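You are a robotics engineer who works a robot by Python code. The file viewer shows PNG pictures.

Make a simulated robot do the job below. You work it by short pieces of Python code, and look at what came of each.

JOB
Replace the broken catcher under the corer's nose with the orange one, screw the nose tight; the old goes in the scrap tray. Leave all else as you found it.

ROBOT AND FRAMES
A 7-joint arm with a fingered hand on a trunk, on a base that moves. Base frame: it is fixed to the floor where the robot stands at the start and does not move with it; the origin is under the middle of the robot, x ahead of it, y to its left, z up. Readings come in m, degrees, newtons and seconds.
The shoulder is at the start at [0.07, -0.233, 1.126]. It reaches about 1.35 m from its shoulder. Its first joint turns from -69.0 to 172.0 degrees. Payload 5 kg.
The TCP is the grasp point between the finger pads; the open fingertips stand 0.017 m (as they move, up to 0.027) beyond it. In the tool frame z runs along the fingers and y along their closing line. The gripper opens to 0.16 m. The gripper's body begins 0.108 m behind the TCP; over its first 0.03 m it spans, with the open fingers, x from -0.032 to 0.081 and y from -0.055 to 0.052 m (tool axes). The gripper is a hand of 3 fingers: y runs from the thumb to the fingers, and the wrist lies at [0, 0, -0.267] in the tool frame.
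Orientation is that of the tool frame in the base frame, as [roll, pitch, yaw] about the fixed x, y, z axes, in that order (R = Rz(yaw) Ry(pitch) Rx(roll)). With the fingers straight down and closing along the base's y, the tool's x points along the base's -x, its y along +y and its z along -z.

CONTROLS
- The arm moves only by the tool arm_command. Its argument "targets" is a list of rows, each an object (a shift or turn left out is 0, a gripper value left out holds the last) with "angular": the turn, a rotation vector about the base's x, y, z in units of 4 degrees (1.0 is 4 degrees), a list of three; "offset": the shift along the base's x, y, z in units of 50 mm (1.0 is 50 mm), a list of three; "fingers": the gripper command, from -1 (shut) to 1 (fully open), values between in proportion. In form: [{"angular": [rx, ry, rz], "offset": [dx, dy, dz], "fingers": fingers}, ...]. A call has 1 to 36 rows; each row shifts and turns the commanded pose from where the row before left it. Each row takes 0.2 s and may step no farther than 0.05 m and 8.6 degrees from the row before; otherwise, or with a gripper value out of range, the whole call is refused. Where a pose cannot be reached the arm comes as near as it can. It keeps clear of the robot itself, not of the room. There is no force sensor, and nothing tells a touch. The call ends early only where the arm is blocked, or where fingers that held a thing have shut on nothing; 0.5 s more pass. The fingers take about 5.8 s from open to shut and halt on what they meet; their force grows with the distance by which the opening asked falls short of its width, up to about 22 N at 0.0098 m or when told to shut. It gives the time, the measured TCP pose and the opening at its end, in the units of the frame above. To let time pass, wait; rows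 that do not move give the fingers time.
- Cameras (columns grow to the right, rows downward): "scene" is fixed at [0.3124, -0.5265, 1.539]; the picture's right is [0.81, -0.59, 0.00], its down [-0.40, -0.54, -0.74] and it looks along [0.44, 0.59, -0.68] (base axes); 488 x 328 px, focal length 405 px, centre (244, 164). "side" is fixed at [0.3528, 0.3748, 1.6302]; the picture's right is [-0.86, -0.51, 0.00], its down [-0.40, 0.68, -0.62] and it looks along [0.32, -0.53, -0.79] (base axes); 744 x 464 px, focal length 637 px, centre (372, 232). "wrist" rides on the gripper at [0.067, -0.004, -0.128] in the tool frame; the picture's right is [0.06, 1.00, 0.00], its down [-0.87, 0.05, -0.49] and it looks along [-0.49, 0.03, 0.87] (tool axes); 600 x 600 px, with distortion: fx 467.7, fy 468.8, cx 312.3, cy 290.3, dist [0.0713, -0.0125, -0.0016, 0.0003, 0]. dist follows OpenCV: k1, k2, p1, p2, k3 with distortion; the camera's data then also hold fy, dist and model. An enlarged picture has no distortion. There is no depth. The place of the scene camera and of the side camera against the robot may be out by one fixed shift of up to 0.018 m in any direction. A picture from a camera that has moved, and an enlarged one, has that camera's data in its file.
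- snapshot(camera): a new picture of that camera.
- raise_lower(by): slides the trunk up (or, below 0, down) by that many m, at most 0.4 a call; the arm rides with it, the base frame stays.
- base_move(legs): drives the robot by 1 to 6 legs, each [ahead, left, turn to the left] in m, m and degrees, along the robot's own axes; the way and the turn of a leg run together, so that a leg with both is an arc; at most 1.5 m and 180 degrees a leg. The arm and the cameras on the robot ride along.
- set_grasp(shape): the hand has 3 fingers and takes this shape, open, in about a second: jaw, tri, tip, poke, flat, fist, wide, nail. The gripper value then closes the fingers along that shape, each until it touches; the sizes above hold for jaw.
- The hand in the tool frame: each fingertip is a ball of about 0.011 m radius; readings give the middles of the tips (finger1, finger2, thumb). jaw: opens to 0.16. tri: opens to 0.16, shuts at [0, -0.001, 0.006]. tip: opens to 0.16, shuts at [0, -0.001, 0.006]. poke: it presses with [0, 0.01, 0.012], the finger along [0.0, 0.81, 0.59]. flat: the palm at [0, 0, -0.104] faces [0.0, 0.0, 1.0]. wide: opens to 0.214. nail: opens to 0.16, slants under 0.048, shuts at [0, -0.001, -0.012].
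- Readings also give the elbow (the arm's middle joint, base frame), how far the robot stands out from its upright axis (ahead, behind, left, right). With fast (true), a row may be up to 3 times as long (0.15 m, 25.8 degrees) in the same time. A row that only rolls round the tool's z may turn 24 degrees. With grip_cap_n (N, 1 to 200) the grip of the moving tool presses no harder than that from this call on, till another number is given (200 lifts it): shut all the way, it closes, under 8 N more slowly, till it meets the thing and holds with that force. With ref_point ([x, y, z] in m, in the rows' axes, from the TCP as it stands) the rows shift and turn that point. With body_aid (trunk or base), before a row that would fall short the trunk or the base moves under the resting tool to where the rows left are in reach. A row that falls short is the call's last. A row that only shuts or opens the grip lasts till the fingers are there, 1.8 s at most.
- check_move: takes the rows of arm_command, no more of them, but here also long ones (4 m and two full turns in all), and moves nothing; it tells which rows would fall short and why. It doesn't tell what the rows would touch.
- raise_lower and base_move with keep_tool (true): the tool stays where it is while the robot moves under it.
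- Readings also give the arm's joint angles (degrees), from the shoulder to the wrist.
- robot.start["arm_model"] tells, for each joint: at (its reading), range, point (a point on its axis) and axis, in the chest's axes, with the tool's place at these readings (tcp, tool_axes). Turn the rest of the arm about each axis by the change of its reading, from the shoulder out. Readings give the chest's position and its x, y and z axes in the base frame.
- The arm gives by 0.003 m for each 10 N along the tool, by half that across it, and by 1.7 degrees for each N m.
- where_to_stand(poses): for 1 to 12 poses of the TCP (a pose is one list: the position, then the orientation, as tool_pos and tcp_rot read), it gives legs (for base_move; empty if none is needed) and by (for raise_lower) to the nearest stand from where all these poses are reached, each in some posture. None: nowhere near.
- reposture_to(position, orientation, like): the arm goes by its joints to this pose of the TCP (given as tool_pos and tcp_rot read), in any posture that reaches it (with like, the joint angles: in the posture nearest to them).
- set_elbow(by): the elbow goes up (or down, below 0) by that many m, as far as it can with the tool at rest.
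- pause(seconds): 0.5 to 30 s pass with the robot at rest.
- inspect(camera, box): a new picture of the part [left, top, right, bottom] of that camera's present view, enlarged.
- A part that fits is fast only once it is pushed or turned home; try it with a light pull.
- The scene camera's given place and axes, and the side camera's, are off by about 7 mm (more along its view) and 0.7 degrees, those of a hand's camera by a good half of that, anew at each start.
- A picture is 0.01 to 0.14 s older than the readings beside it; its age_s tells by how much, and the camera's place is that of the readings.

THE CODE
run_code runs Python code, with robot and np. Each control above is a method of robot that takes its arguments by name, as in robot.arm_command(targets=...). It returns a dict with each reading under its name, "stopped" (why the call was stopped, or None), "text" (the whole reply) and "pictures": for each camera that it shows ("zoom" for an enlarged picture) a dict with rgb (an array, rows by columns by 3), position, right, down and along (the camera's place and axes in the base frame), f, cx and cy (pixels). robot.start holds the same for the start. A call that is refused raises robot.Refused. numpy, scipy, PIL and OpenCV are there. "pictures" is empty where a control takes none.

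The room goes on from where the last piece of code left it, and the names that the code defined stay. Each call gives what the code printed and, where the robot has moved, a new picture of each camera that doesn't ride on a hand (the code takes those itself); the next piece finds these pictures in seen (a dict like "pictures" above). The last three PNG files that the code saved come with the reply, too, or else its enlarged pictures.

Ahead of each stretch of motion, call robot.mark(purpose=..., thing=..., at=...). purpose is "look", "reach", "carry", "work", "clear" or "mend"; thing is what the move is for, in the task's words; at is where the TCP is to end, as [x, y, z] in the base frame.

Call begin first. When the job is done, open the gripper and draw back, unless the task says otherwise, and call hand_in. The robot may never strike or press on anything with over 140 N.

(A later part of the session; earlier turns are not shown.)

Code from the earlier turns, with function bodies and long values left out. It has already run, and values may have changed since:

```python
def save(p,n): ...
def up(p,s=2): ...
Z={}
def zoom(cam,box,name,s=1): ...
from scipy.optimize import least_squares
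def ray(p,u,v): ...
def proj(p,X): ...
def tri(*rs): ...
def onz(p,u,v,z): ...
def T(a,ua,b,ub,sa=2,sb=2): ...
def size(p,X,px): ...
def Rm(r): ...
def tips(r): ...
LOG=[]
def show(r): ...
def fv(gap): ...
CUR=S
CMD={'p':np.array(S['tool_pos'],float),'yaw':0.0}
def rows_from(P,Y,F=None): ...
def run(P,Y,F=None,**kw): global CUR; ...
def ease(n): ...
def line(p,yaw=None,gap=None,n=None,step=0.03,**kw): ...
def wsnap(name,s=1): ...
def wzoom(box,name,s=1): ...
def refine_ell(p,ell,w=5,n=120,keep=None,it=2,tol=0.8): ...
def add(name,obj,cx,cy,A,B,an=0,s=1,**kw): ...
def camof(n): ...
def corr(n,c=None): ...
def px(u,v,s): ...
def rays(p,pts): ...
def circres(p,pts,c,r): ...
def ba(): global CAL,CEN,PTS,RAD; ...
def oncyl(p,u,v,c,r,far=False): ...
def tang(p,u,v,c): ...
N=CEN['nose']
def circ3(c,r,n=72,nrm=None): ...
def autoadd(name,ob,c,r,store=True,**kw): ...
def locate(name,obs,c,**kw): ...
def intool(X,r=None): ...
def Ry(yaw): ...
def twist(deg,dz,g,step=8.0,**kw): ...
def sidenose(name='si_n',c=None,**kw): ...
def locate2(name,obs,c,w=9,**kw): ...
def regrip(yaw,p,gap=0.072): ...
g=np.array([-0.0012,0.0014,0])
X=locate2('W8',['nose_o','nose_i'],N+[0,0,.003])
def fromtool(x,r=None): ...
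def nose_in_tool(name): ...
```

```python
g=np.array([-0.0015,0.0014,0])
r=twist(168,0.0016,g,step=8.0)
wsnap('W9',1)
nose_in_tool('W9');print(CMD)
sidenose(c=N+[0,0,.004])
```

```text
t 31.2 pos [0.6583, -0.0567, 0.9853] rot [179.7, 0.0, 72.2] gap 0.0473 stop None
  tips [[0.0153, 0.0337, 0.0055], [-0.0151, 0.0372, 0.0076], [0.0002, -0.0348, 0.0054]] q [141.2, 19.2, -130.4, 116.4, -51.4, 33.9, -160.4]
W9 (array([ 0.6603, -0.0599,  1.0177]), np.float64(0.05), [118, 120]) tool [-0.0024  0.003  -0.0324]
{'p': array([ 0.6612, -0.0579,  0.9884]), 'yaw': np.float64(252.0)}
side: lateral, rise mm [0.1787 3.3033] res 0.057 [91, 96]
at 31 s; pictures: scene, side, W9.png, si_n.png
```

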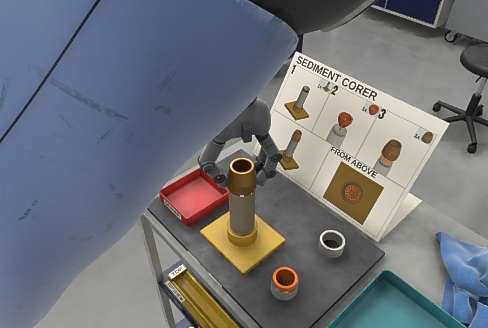

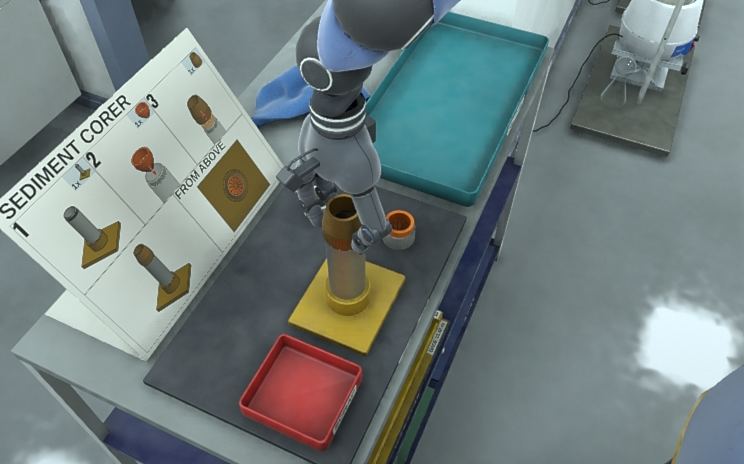

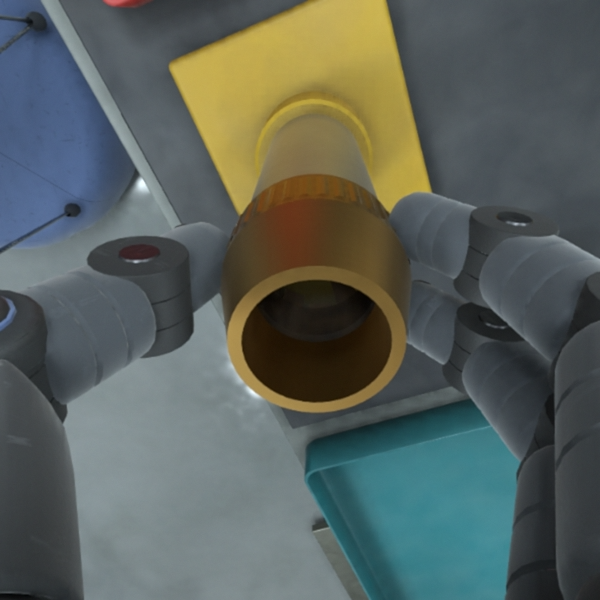

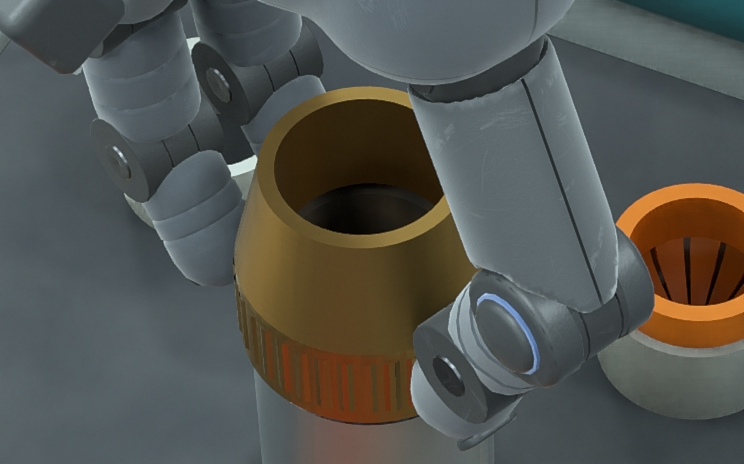

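```python
robot.mark(purpose='work',thing="corer's nose (unscrew)",at=[0.660,-0.061,0.987])
r=regrip(-84,np.array([0.6605,-0.0608,0.9857]))
wsnap('W10',1);t=nose_in_tool('W10')
g=np.array([-0.001,0.0014,0])
r=twist(112,0.0026,g,step=8.0)
wsnap('W11',1)
nose_in_tool('W11');print(CMD)
sidenose(c=N+[0,0,.0045])
```

```text
t 36.4 pos [0.6581, -0.0591, 0.9854] rot [-179.8, -0.1, 96.0] gap 0.0542 stop None
  tips [[0.0147, 0.0376, 0.0065], [-0.0153, 0.038, 0.0052], [-0.0003, -0.0376, 0.0054]] q [126.1, 26.9, -109.3, 114.6, -74.6, 28.1, 170.0]
W10 (array([ 0.6603, -0.0602,  1.0179]), np.float64(0.032), [120, 120]) tool [-0.0013  0.002  -0.0325]
t 39.6 pos [0.6579, -0.0625, 0.9861] rot [-179.9, -0.2, -151.8] gap 0.0485 stop None
  tips [[0.0148, 0.0343, 0.0064], [-0.0156, 0.0355, 0.0058], [0.0001, -0.0352, 0.005]] q [133.8, 24.1, -119.8, 115.4, -64.4, 31.3, 59.7]
W11 (array([ 0.6587, -0.0615,  1.0191]), np.float64(0.04), [120, 120]) tool [-0.001   0.0004 -0.033 ]
{'p': array([ 0.6618, -0.0634,  0.9883]), 'yaw': np.float64(28.0)}
side: lateral, rise mm [0.1327 4.3275] res 0.304 [61, 72]
at 40 s; pictures: scene, side, W10.png, W11.png, si_n.png
```

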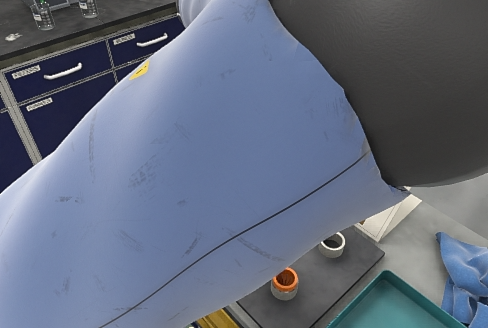

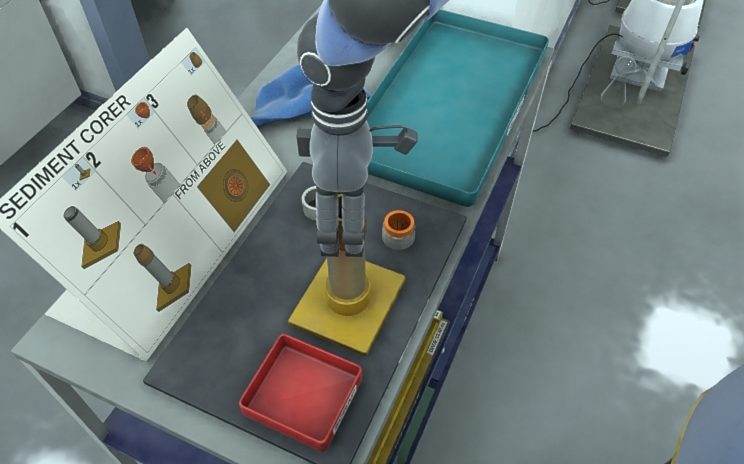

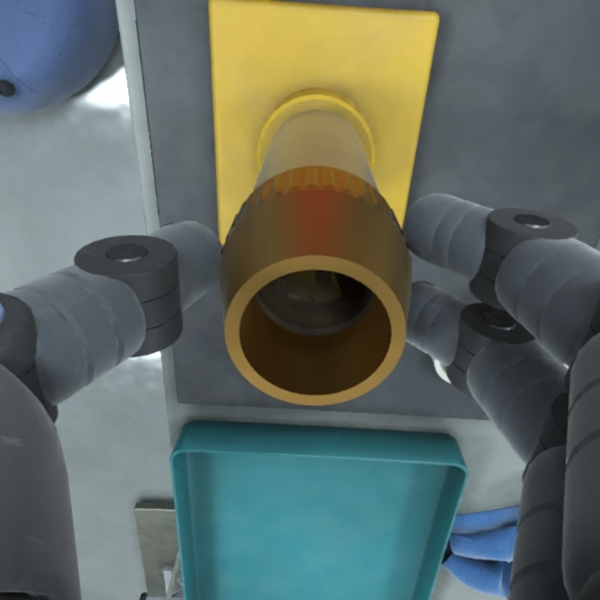

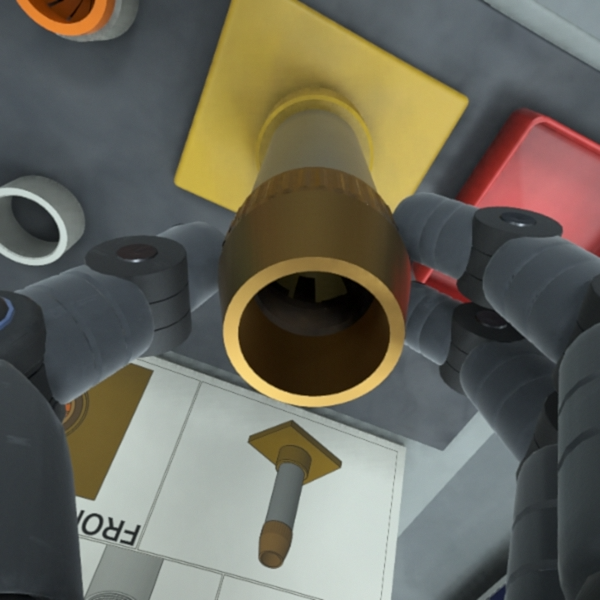

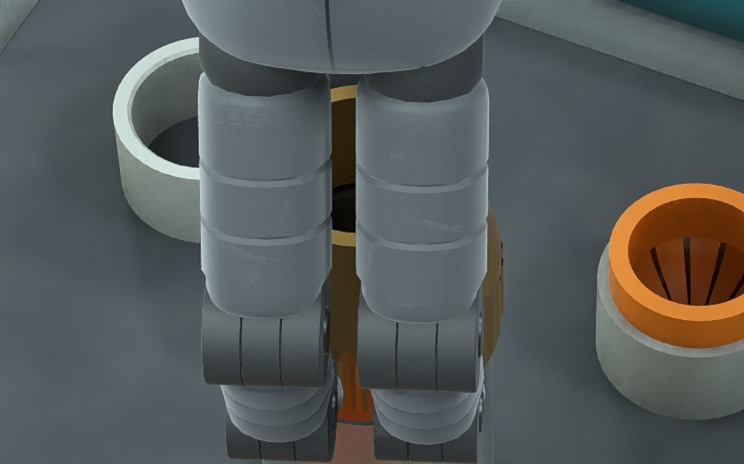

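```python
r=twist(104,0.0014,g,step=8.0)
wsnap('W12',1)
nose_in_tool('W12');print(CMD)
sidenose(c=N+[0,0,.005])
```

```text
t 42.5 pos [0.6616, -0.0603, 0.9863] rot [-179.6, 0.0, -47.7] gap 0.0482 stop None
  tips [[0.0148, 0.0343, 0.0064], [-0.0156, 0.0355, 0.0058], [0.0001, -0.0352, 0.005]] q [138.3, 21.7, -126.1, 115.9, -56.9, 32.7, -42.5]
W12 (array([ 0.6611, -0.0614,  1.0183]), np.float64(0.041), [120, 120]) tool [ 0.0005  0.0009 -0.032 ]
{'p': array([ 0.6637, -0.0615,  0.9897]), 'yaw': np.float64(132.0)}
side: lateral, rise mm [0.1353 4.4031] res 0.033 [117, 120]
at 42 s; pictures: scene, side, W12.png, si_n.png
```

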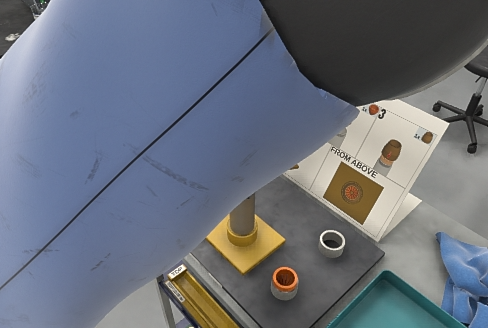

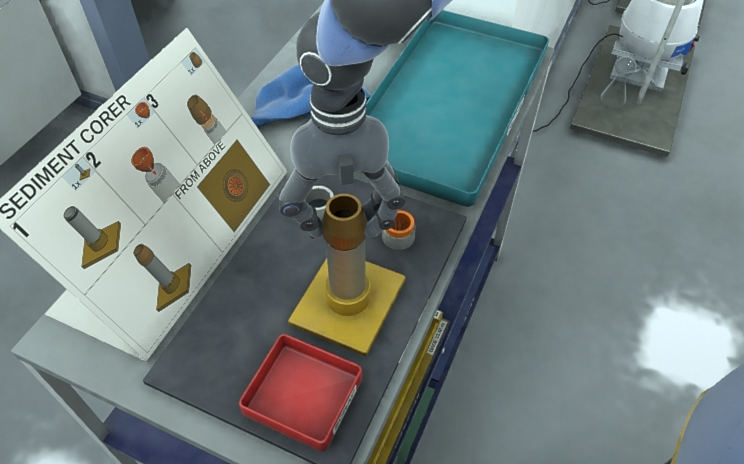

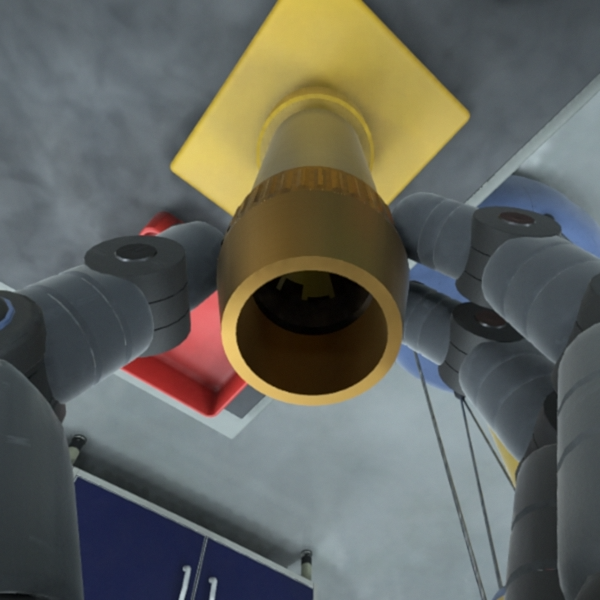

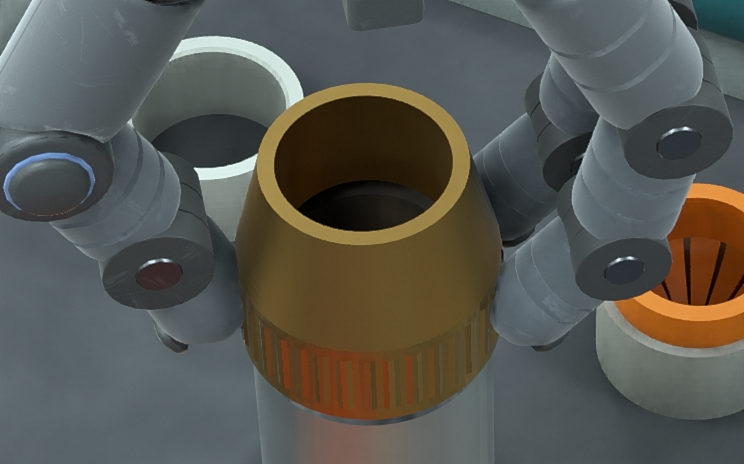

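```python
r=twist(124,0.0008,g,step=8.0)
wsnap('W13',1)
nose_in_tool('W13');print(CMD)
sidenose(c=N+[0,0,.0055])
```

```text
t 46.2 pos [0.6588, -0.058, 0.9878] rot [-180.0, 0.0, 76.0] gap 0.0477 stop None
  tips [[0.015, 0.0354, 0.0065], [-0.0158, 0.0357, 0.0068], [0.0001, -0.0349, 0.0049]] q [141.9, 19.0, -131.2, 116.3, -50.7, 34.7, -164.6]
W13 (array([ 0.6614, -0.0599,  1.0195]), np.float64(0.047), [116, 120]) tool [-0.0012  0.003  -0.0317]
{'p': array([ 0.6609, -0.0603,  0.9905]), 'yaw': np.float64(256.0)}
side: lateral, rise mm [0.1012 5.0787] res 0.047 [95, 120]
at 46 s; pictures: scene, side, W13.png, si_n.png
```

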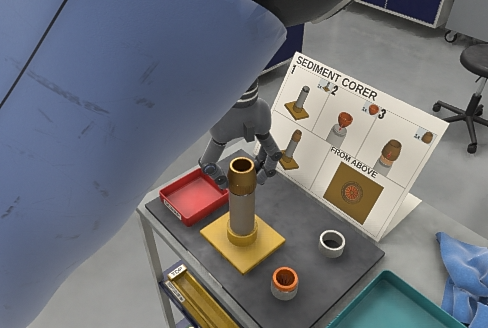

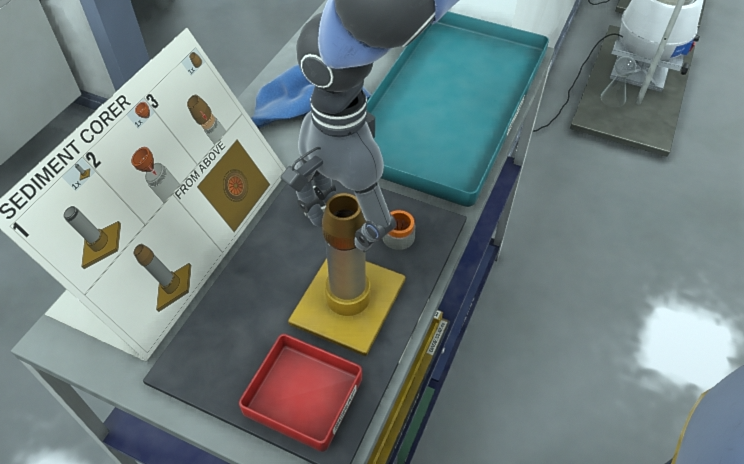

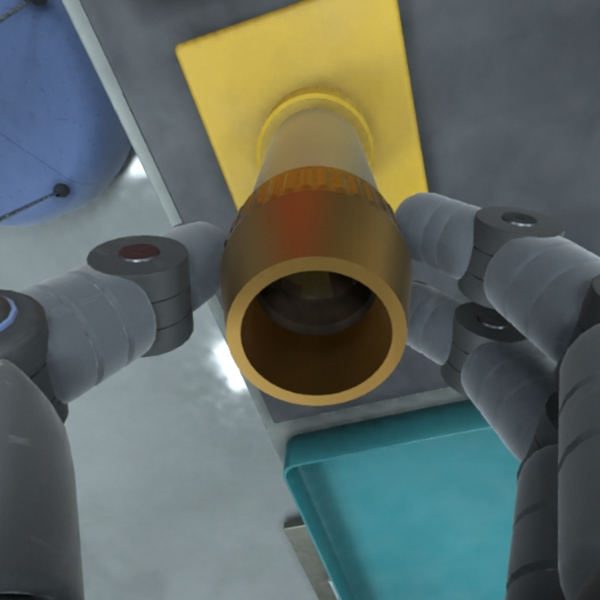

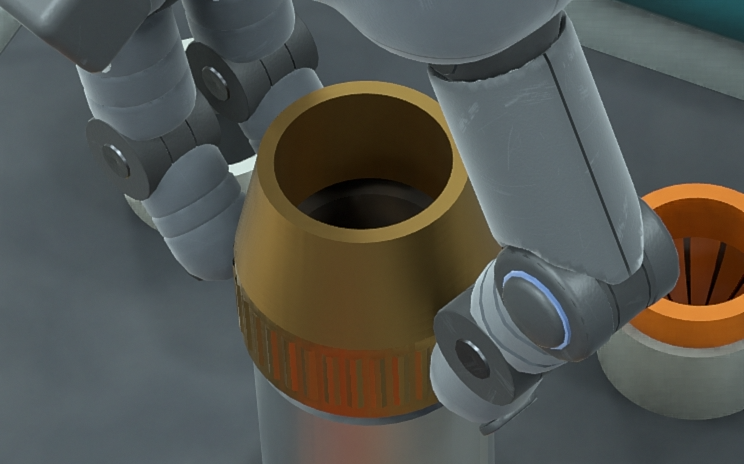

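```python
robot.mark(purpose='work',thing="corer's nose (unscrew)",at=[0.660,-0.061,0.989])
r=regrip(-84,np.array([0.6605,-0.0610,0.9875]))
g=np.array([-0.001,0.0014,0])
r=twist(184,0.0034,g,step=8.0)
wsnap('W14',1)
nose_in_tool('W14');print(CMD)
sidenose(c=N+[0,0,.0065])
```

```text
t 51.4 pos [0.6587, -0.0602, 0.9866] rot [-179.9, -0.1, 95.9] gap 0.0511 stop None
  tips [[0.015, 0.0363, 0.006], [-0.0149, 0.037, 0.0056], [0.0003, -0.0378, 0.0048]] q [126.7, 26.8, -109.9, 114.6, -74.3, 28.3, 170.2]
t 56.4 pos [0.6622, -0.0618, 0.9892] rot [-179.9, 0.0, -79.8] gap 0.0472 stop None
  tips [[0.0152, 0.0336, 0.0063], [-0.0161, 0.035, 0.0062], [0.0001, -0.0362, 0.0051]] q [138.7, 21.3, -126.7, 115.7, -56.5, 33.3, -10.4]
W14 (array([ 0.6605, -0.0624,  1.0201]), np.float64(0.054), [120, 120]) tool [ 0.0003  0.0017 -0.0309]
{'p': array([ 0.6635, -0.0626,  0.9909]), 'yaw': np.float64(100.0)}
side: lateral, rise mm [0.098  6.0096] res 0.04 [117, 120]
at 56 s; pictures: scene, side, W14.png, si_n.png
```

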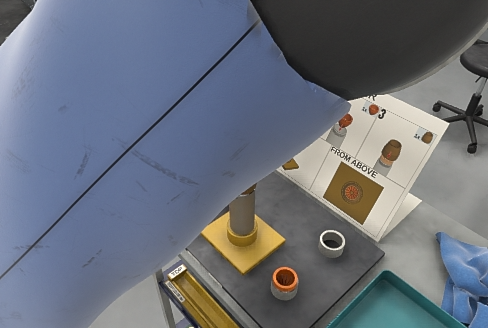

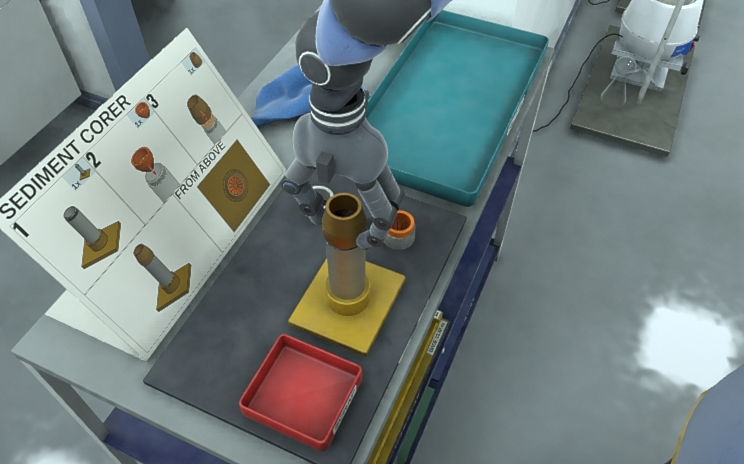

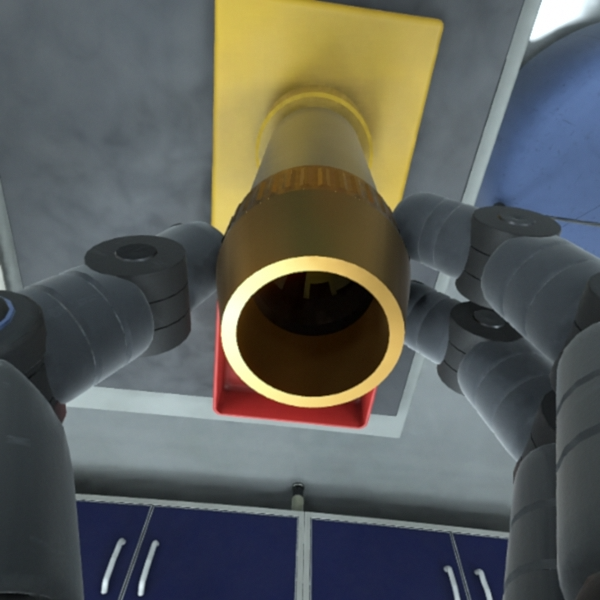

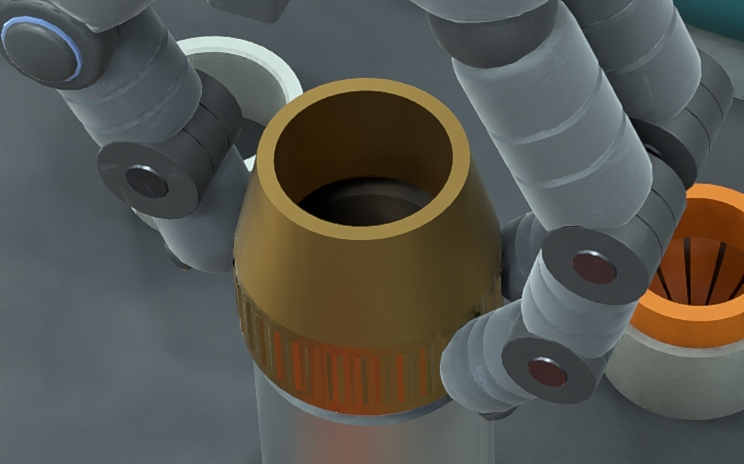

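```python
r=twist(156,0.0014,g,step=8.0)
wsnap('W15',1)
nose_in_tool('W15');print(CMD)
sidenose(c=N+[0,0,.0075])
```

```text
t 60.7 pos [0.6581, -0.0585, 0.9885] rot [-179.8, 0.0, 76.2] gap 0.0466 stop None
  tips [[0.0157, 0.0342, 0.0077], [-0.0152, 0.0347, 0.0069], [0.0001, -0.0362, 0.0051]] q [142.1, 18.8, -131.4, 116.2, -50.5, 35.1, -164.7]
W15 (array([ 0.6613, -0.0598,  1.021 ]), np.float64(0.047), [117, 120]) tool [-0.0005  0.0033 -0.0325]
{'p': array([ 0.6609, -0.0605,  0.9923]), 'yaw': np.float64(256.0)}
side: lateral, rise mm [0.0759 6.842 ] res 0.048 [99, 120]
at 61 s; pictures: scene, side, W15.png, si_n.png
```

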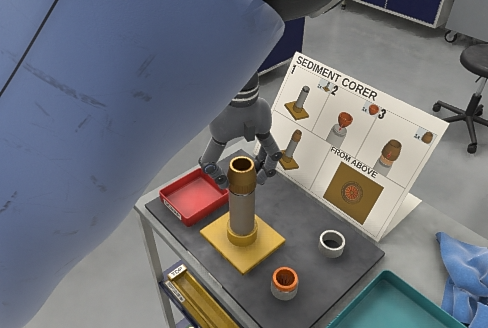

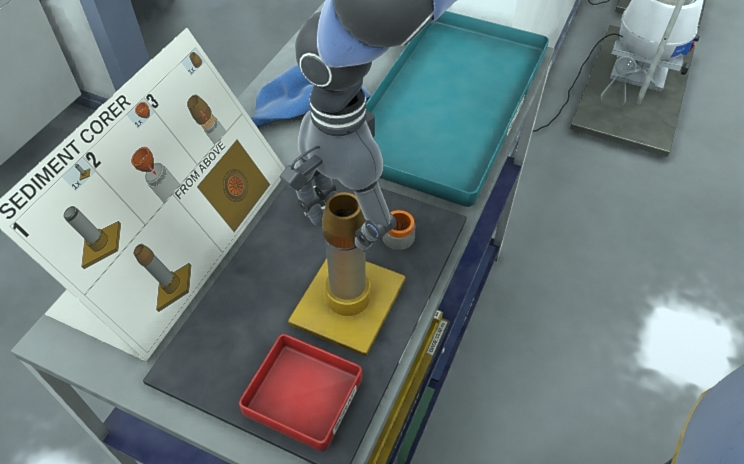

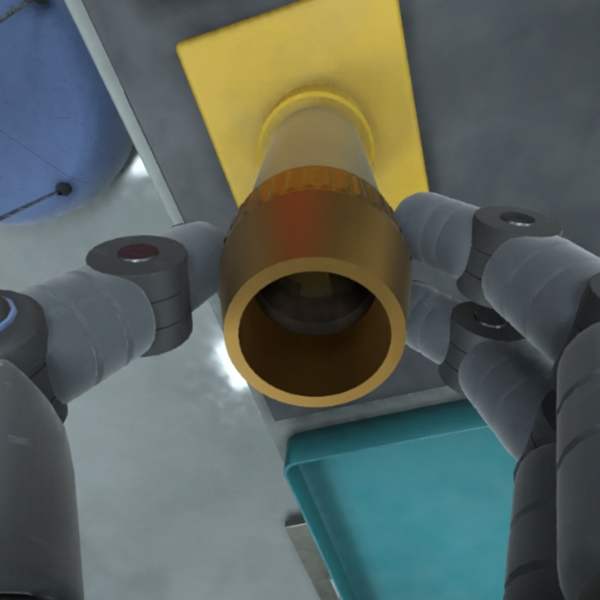

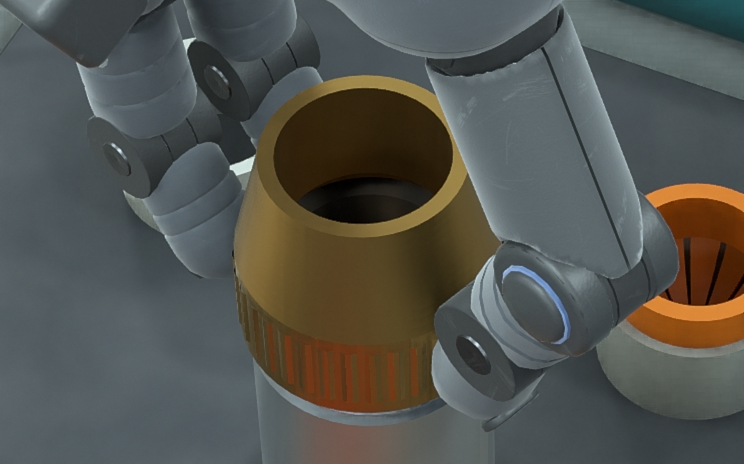

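```python
robot.mark(purpose='work',thing="corer's nose (unscrew)",at=[0.660,-0.061,0.991])
r=regrip(-84,np.array([0.6605,-0.0610,0.9893]))
r=twist(184,0.0038,g,step=8.0)
wsnap('W16',1)
nose_in_tool('W16');print(CMD)
sidenose(c=N+[0,0,.0085])
```

```text
t 65.9 pos [0.6585, -0.059, 0.9878] rot [-180.0, -0.1, 95.8] gap 0.0527 stop None
  tips [[0.0149, 0.0368, 0.0057], [-0.0148, 0.0367, 0.0062], [0.0001, -0.0387, 0.0051]] q [125.1, 27.1, -107.5, 114.4, -76.5, 27.6, 169.9]
t 70.9 pos [0.6603, -0.0621, 0.9923] rot [179.7, 0.0, -79.9] gap 0.0475 stop None
  tips [[0.0155, 0.0334, 0.0063], [-0.0155, 0.0341, 0.0064], [-0.0004, -0.0361, 0.0046]] q [137.1, 22.4, -124.1, 115.2, -59.7, 33.3, -11.4]
W16 (array([ 0.6599, -0.063 ,  1.0253]), np.float64(0.047), [120, 120]) tool [ 0.0008  0.0008 -0.033 ]
{'p': array([ 0.6635, -0.0626,  0.9931]), 'yaw': np.float64(100.0)}
side: lateral, rise mm [-0.2827  9.7839] res 0.046 [120, 120]
at 71 s; pictures: scene, side, W16.png, si_n.png
```

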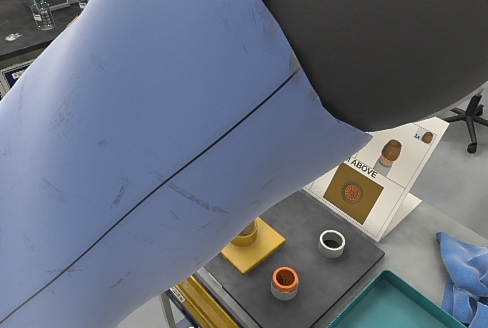

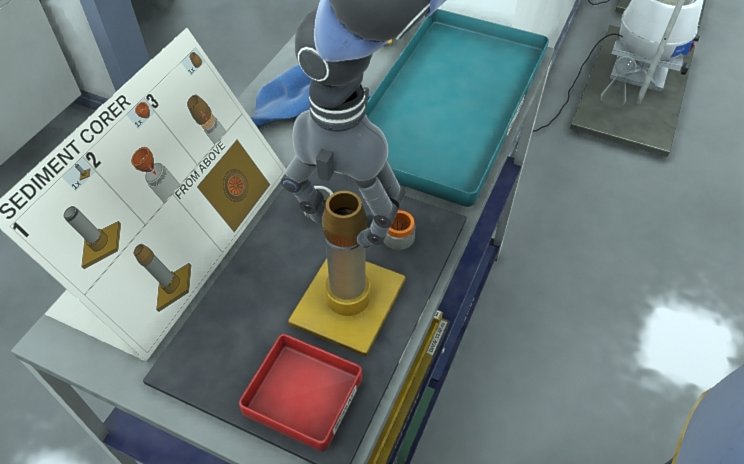

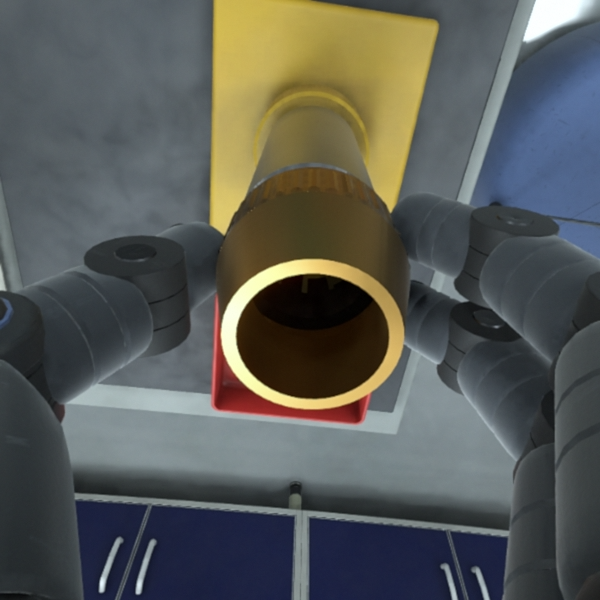

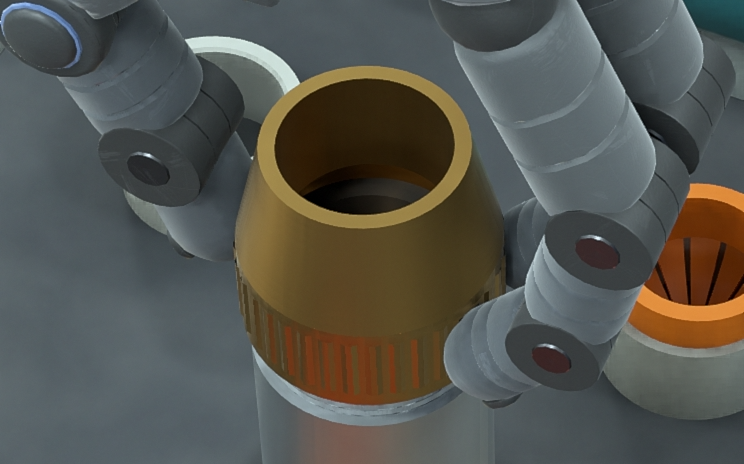

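```python
from scipy.interpolate import PchipInterpolator
def path(wps,ns):
    # wps: list of (x,y,z,yaw); ns rows per leg; smooth monotone spline through them
    W=np.array([list(CMD['p'])+[CMD['yaw']]]+[list(w) for w in wps]);t=np.concatenate([[0],np.cumsum(ns)])
    t2=np.concatenate([[-1],t,[t[-1]+1]]);W2=np.vstack([W[0],W,W[-1]])
    Q=PchipInterpolator(t2,W2)(np.arange(1,t[-1]+1))
    L=np.array([np.interp(np.arange(1,t[-1]+1),t,W[:,i]) for i in range(4)]).T
    Q=0.7*Q+0.3*L;Q[:,3]=0.3*Q[:,3]+0.7*L[:,3]
    D=np.diff(np.vstack([W[0],Q]),axis=0);print('max step',np.linalg.norm(D[:,:3],axis=1).max().round(4),np.abs(D[:,3]).max().round(2),len(Q))
    return list(Q[:,:3]),list(Q[:,3])
def chk(P,Y): print(robot.check_move(targets=rows_from(P,Y)[0])['text'])
p=CMD['p'].copy()
P,Y=path([(p[0],p[1],1.03,100),(0.787,0.03,0.98,150),(0.787,0.03,0.813,170)],[6,9,8]);chk(P,Y)
robot.mark(purpose='carry',thing="corer's nose",at=[0.785,0.03,0.813])
r=line(p+[0,0.0005,0.036],n=7)
wsnap('W17',1);nose_in_tool('W17')
zoom('side',[283,170,407,257],'si_n',2)
```

```text
max step 0.0267 5.97 23
every row is in reach
fingertips at the last pose, as now bent (base frame): [[0.793, -0.003, 0.807], [0.763, 0.0, 0.807], [0.791, 0.067, 0.808]]
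t 72.8 pos [0.661, -0.0592, 1.0299] rot [179.8, 0.1, -80.2] gap 0.0475 stop None
  tips [[0.0155, 0.0334, 0.0063], [-0.0155, 0.0341, 0.0064], [-0.0004, -0.0361, 0.0046]] q [139.8, 22.2, -123.5, 113.7, -61.0, 36.9, -12.4]
W17 (array([ 0.6592, -0.0594,  1.0626]), np.float64(0.039), [120, 120]) tool [-0.0001  0.0019 -0.0326]
at 73 s; pictures: scene, side, W17.png, si_n.png
```

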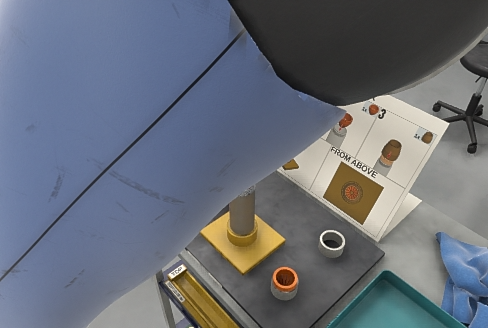

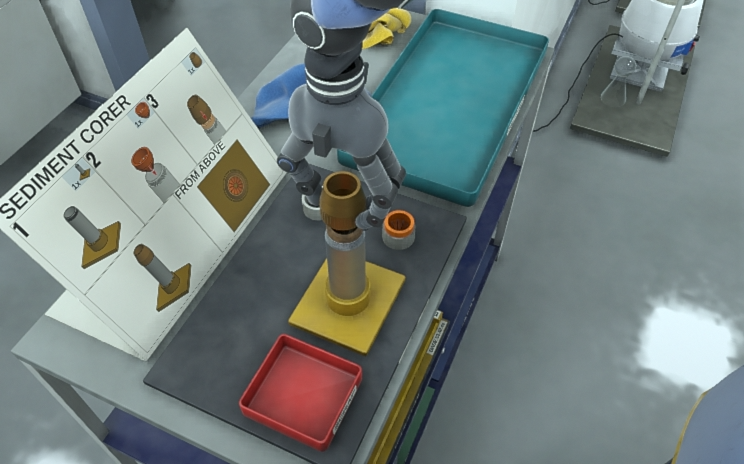

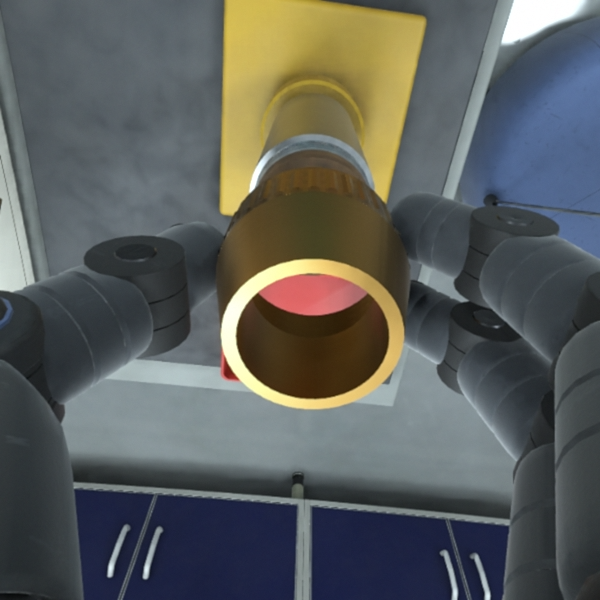

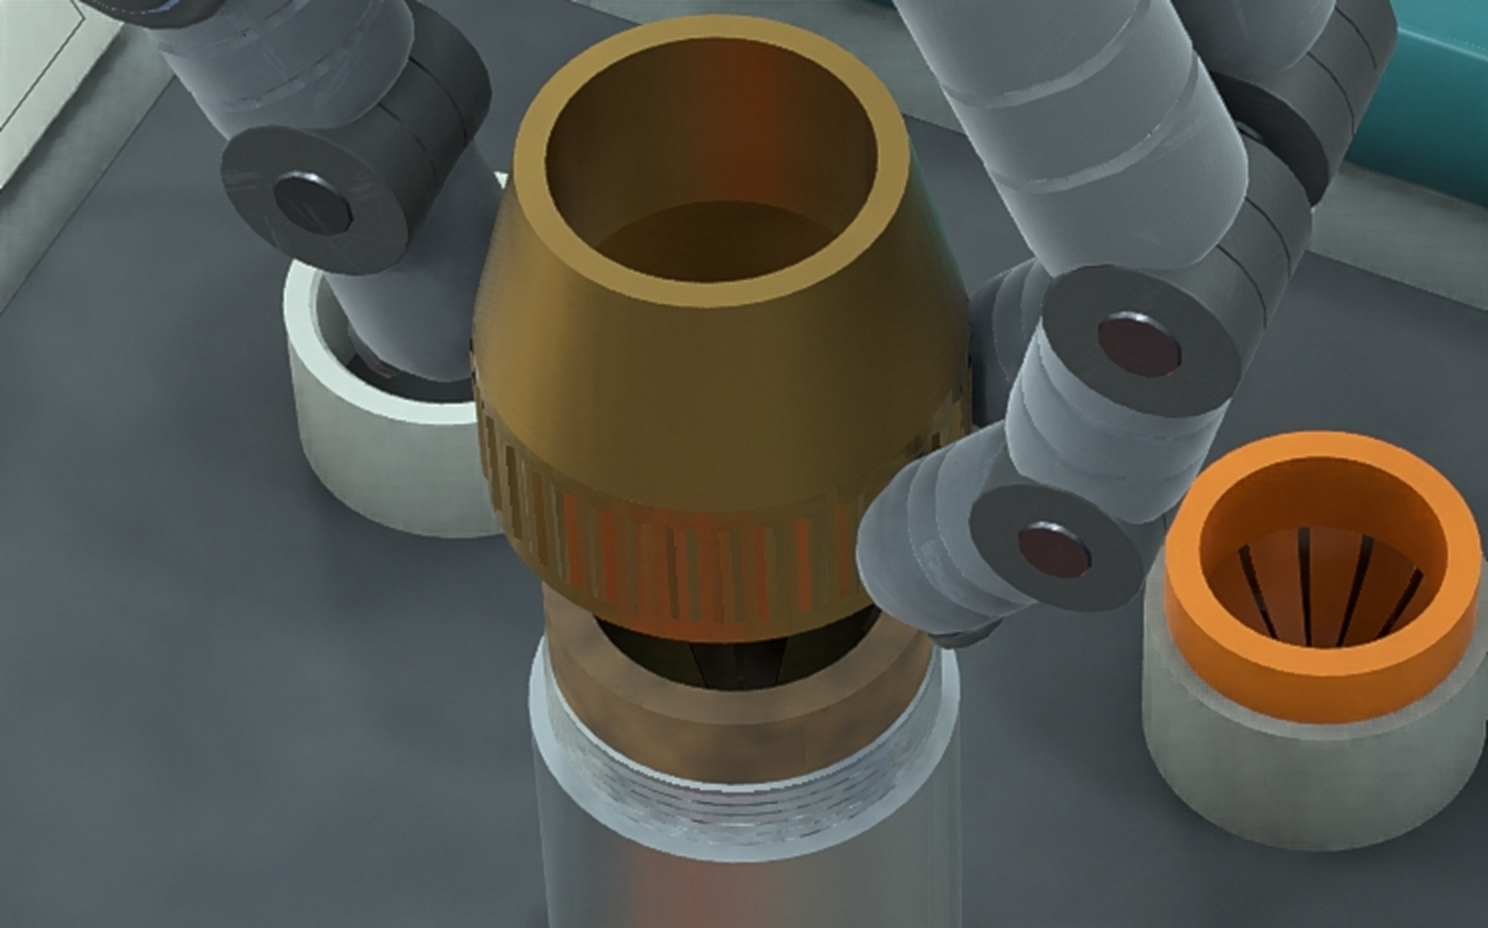

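```python
P,Y=path([(0.745,0.0,1.022,125),(0.787,0.03,0.96,147),(0.787,0.03,0.828,180)],[5,4,6])
r=run(P,Y)
wsnap('W18',1);t=nose_in_tool('W18');Xn=fromtool(t)
def zoomat(cam,X,name,w=124,s=1):
    u,v=proj(corr('SI' if cam=='side' else 'SC'),X)[0];W,H=(744,464) if cam=='side' else (488,328);h=w*H/W
    l=np.clip(u-w/2,0,W-w);tt=np.clip(v-h/2,0,H-h)
    return zoom(cam,[int(l),int(tt),int(l+w),int(tt+h)],name,s)
zoomat('side',Xn-[0,0,0.03],'si_a');zoomat('side',np.array([.6605,-.0606,.975]),'si_old',s=2)
```

```text
max step 0.0271 5.85 15
t 77.0 pos [0.7837, 0.0309, 0.8282] rot [180.0, -0.1, -0.2] gap 0.0472 stop None
  tips [[0.0155, 0.0334, 0.0063], [-0.0155, 0.0341, 0.0064], [-0.0004, -0.0361, 0.0046]] q [119.9, 9.6, -127.2, 96.2, -55.6, 25.5, -95.0]
W18 (array([0.7837, 0.0304, 0.8613]), np.float64(0.047), [120, 120]) tool [ 0.0001  0.0005 -0.0331]
at 77 s; pictures: scene, side, W18.png, si_a.png, si_old.png
```

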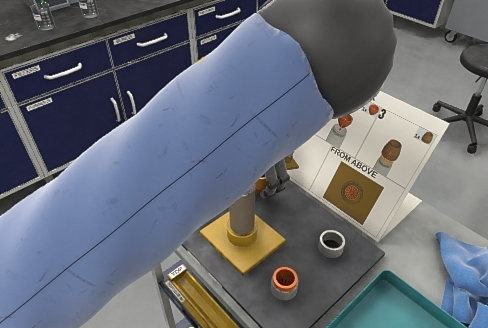

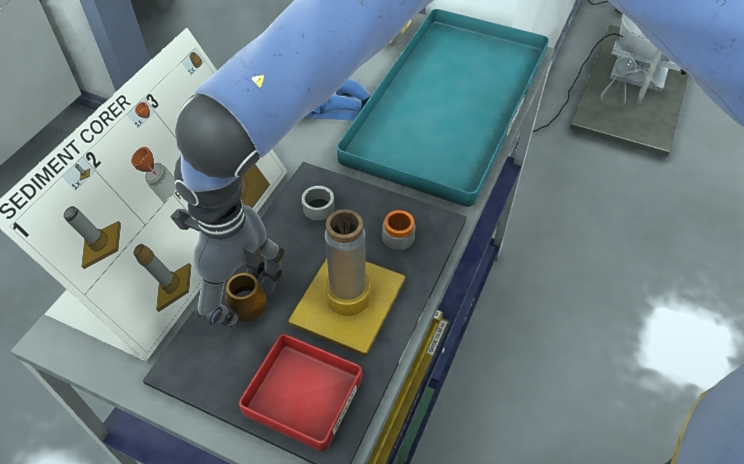

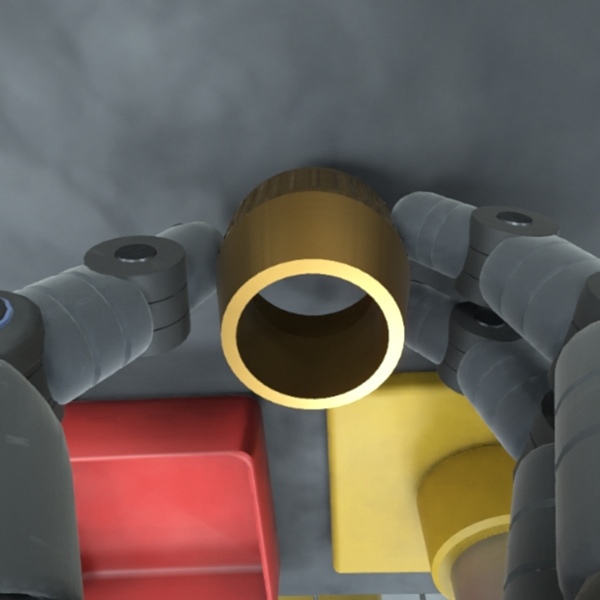

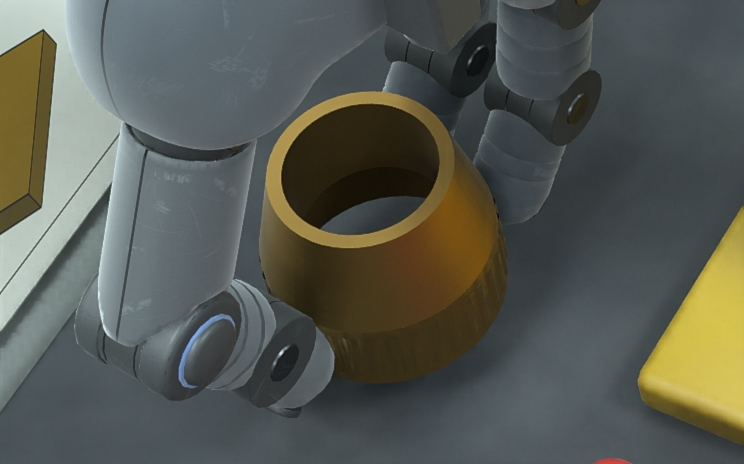

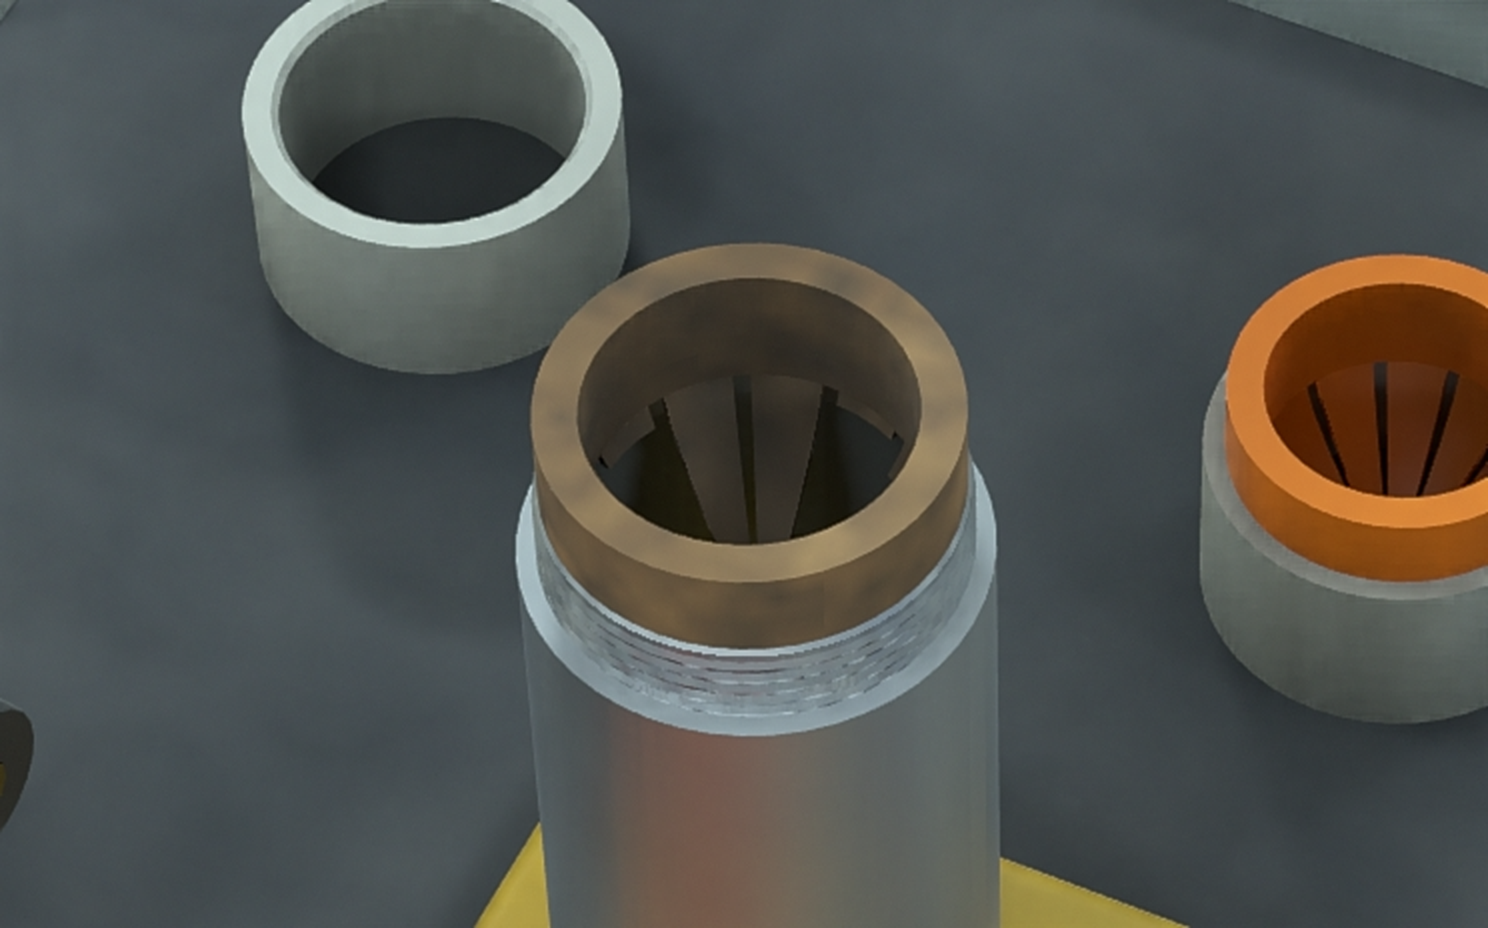

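```python
def fit_fixed(name,obs,c,fix='z',w=10):
    # centre of rims in one fixed-camera picture, with z held or the range (horizontal) held
    p=corr(name);c=np.array(c,float);h=(c-p['position'])*[1,1,0];h/=np.linalg.norm(h);n=np.array([-h[1],h[0],0]);b=h if fix=='z' else np.array([0,0,1.])
    for ww,oo in((w,obs[-1:]),(3,obs)):
        P=[(autoadd(name,ob,c,RAD[ob],False,w=ww),RAD[ob]) for ob in oo]
        s=least_squares(lambda x:np.concatenate([circres(p,a,c+x[0]*n+x[1]*b,r) for a,r in P]),np.zeros(2),x_scale=.001,loss='soft_l1',f_scale=1e-4);c=c+s.x[0]*n+s.x[1]*b
    return c,round(s.fun.std()*1000,3),[len(a) for a,_ in P]
print(Xn,proj(corr('si_a'),Xn),fit_fixed('si_a',['nose_o','nose_i'],Xn,'r'),locate2('si_a',['nose_o','nose_i'],Xn))
O=fit_fixed('si_old',['new_o','new_i'],[.6605,-.0606,.985],'r');print(O)
p=corr('si_old');print(oncyl(p,*px(748,649,2),N,.024),oncyl(p,*px(748,736,2),N,.027),tang(p,*px(538,560,2),N),tang(p,*px(976,530,2),N))
print(onz(p,*px(440,374,2),0.7945),oncyl(p,*px(440,374,2),CEN['ring'],.027))
```

```text
[0.7837 0.0304 0.8613] [[355.6894 169.218 ]] (array([0.7831, 0.0296, 0.8613]), np.float64(0.048), [118, 120]) (array([0.7817, 0.0308, 0.864 ]), np.float64(0.047), [118, 120])
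(array([ 0.6605, -0.0606,  0.9859]), np.float64(0.043), [119, 120])
[ 0.6482 -0.04    0.9739] [ 0.6469 -0.0373  0.9621] (0.0246, 0.9626) (-0.0246, 0.964)
[ 0.7907 -0.1729  0.7945] [ 0.7913 -0.1736  0.7933]
at 77 s; pictures: none, as the robot has not moved
```

```python
p=CMD['p'].copy();y=CMD['yaw']
r=run([p-[0,0,d] for d in (0.006,0.011,0.014,0.0162)],[y]*4)
zoomat('side',Xn-[0,0,0.03],'si_a');a=fit_fixed('si_a',['nose_o','nose_i'],np.array([0.7831,0.0296,0.846]),'r');print(a)
wsnap('W19',1);t=nose_in_tool('W19')
```

```text
t 78.1 pos [0.7822, 0.0329, 0.8111] rot [180.0, -0.1, -0.2] gap 0.0472 stop None
  tips [[0.0155, 0.0334, 0.0063], [-0.0155, 0.0341, 0.0064], [-0.0004, -0.0361, 0.0046]] q [118.7, 9.6, -127.5, 96.2, -55.1, 24.4, -95.0]
(array([0.7828, 0.0293, 0.845 ]), np.float64(0.045), [120, 120])
W19 (array([0.784 , 0.0291, 0.8433]), np.float64(0.053), [120, 120]) tool [ 0.0019  0.0038 -0.0322]
at 78 s; pictures: scene, side, si_a.png, W19.png
```

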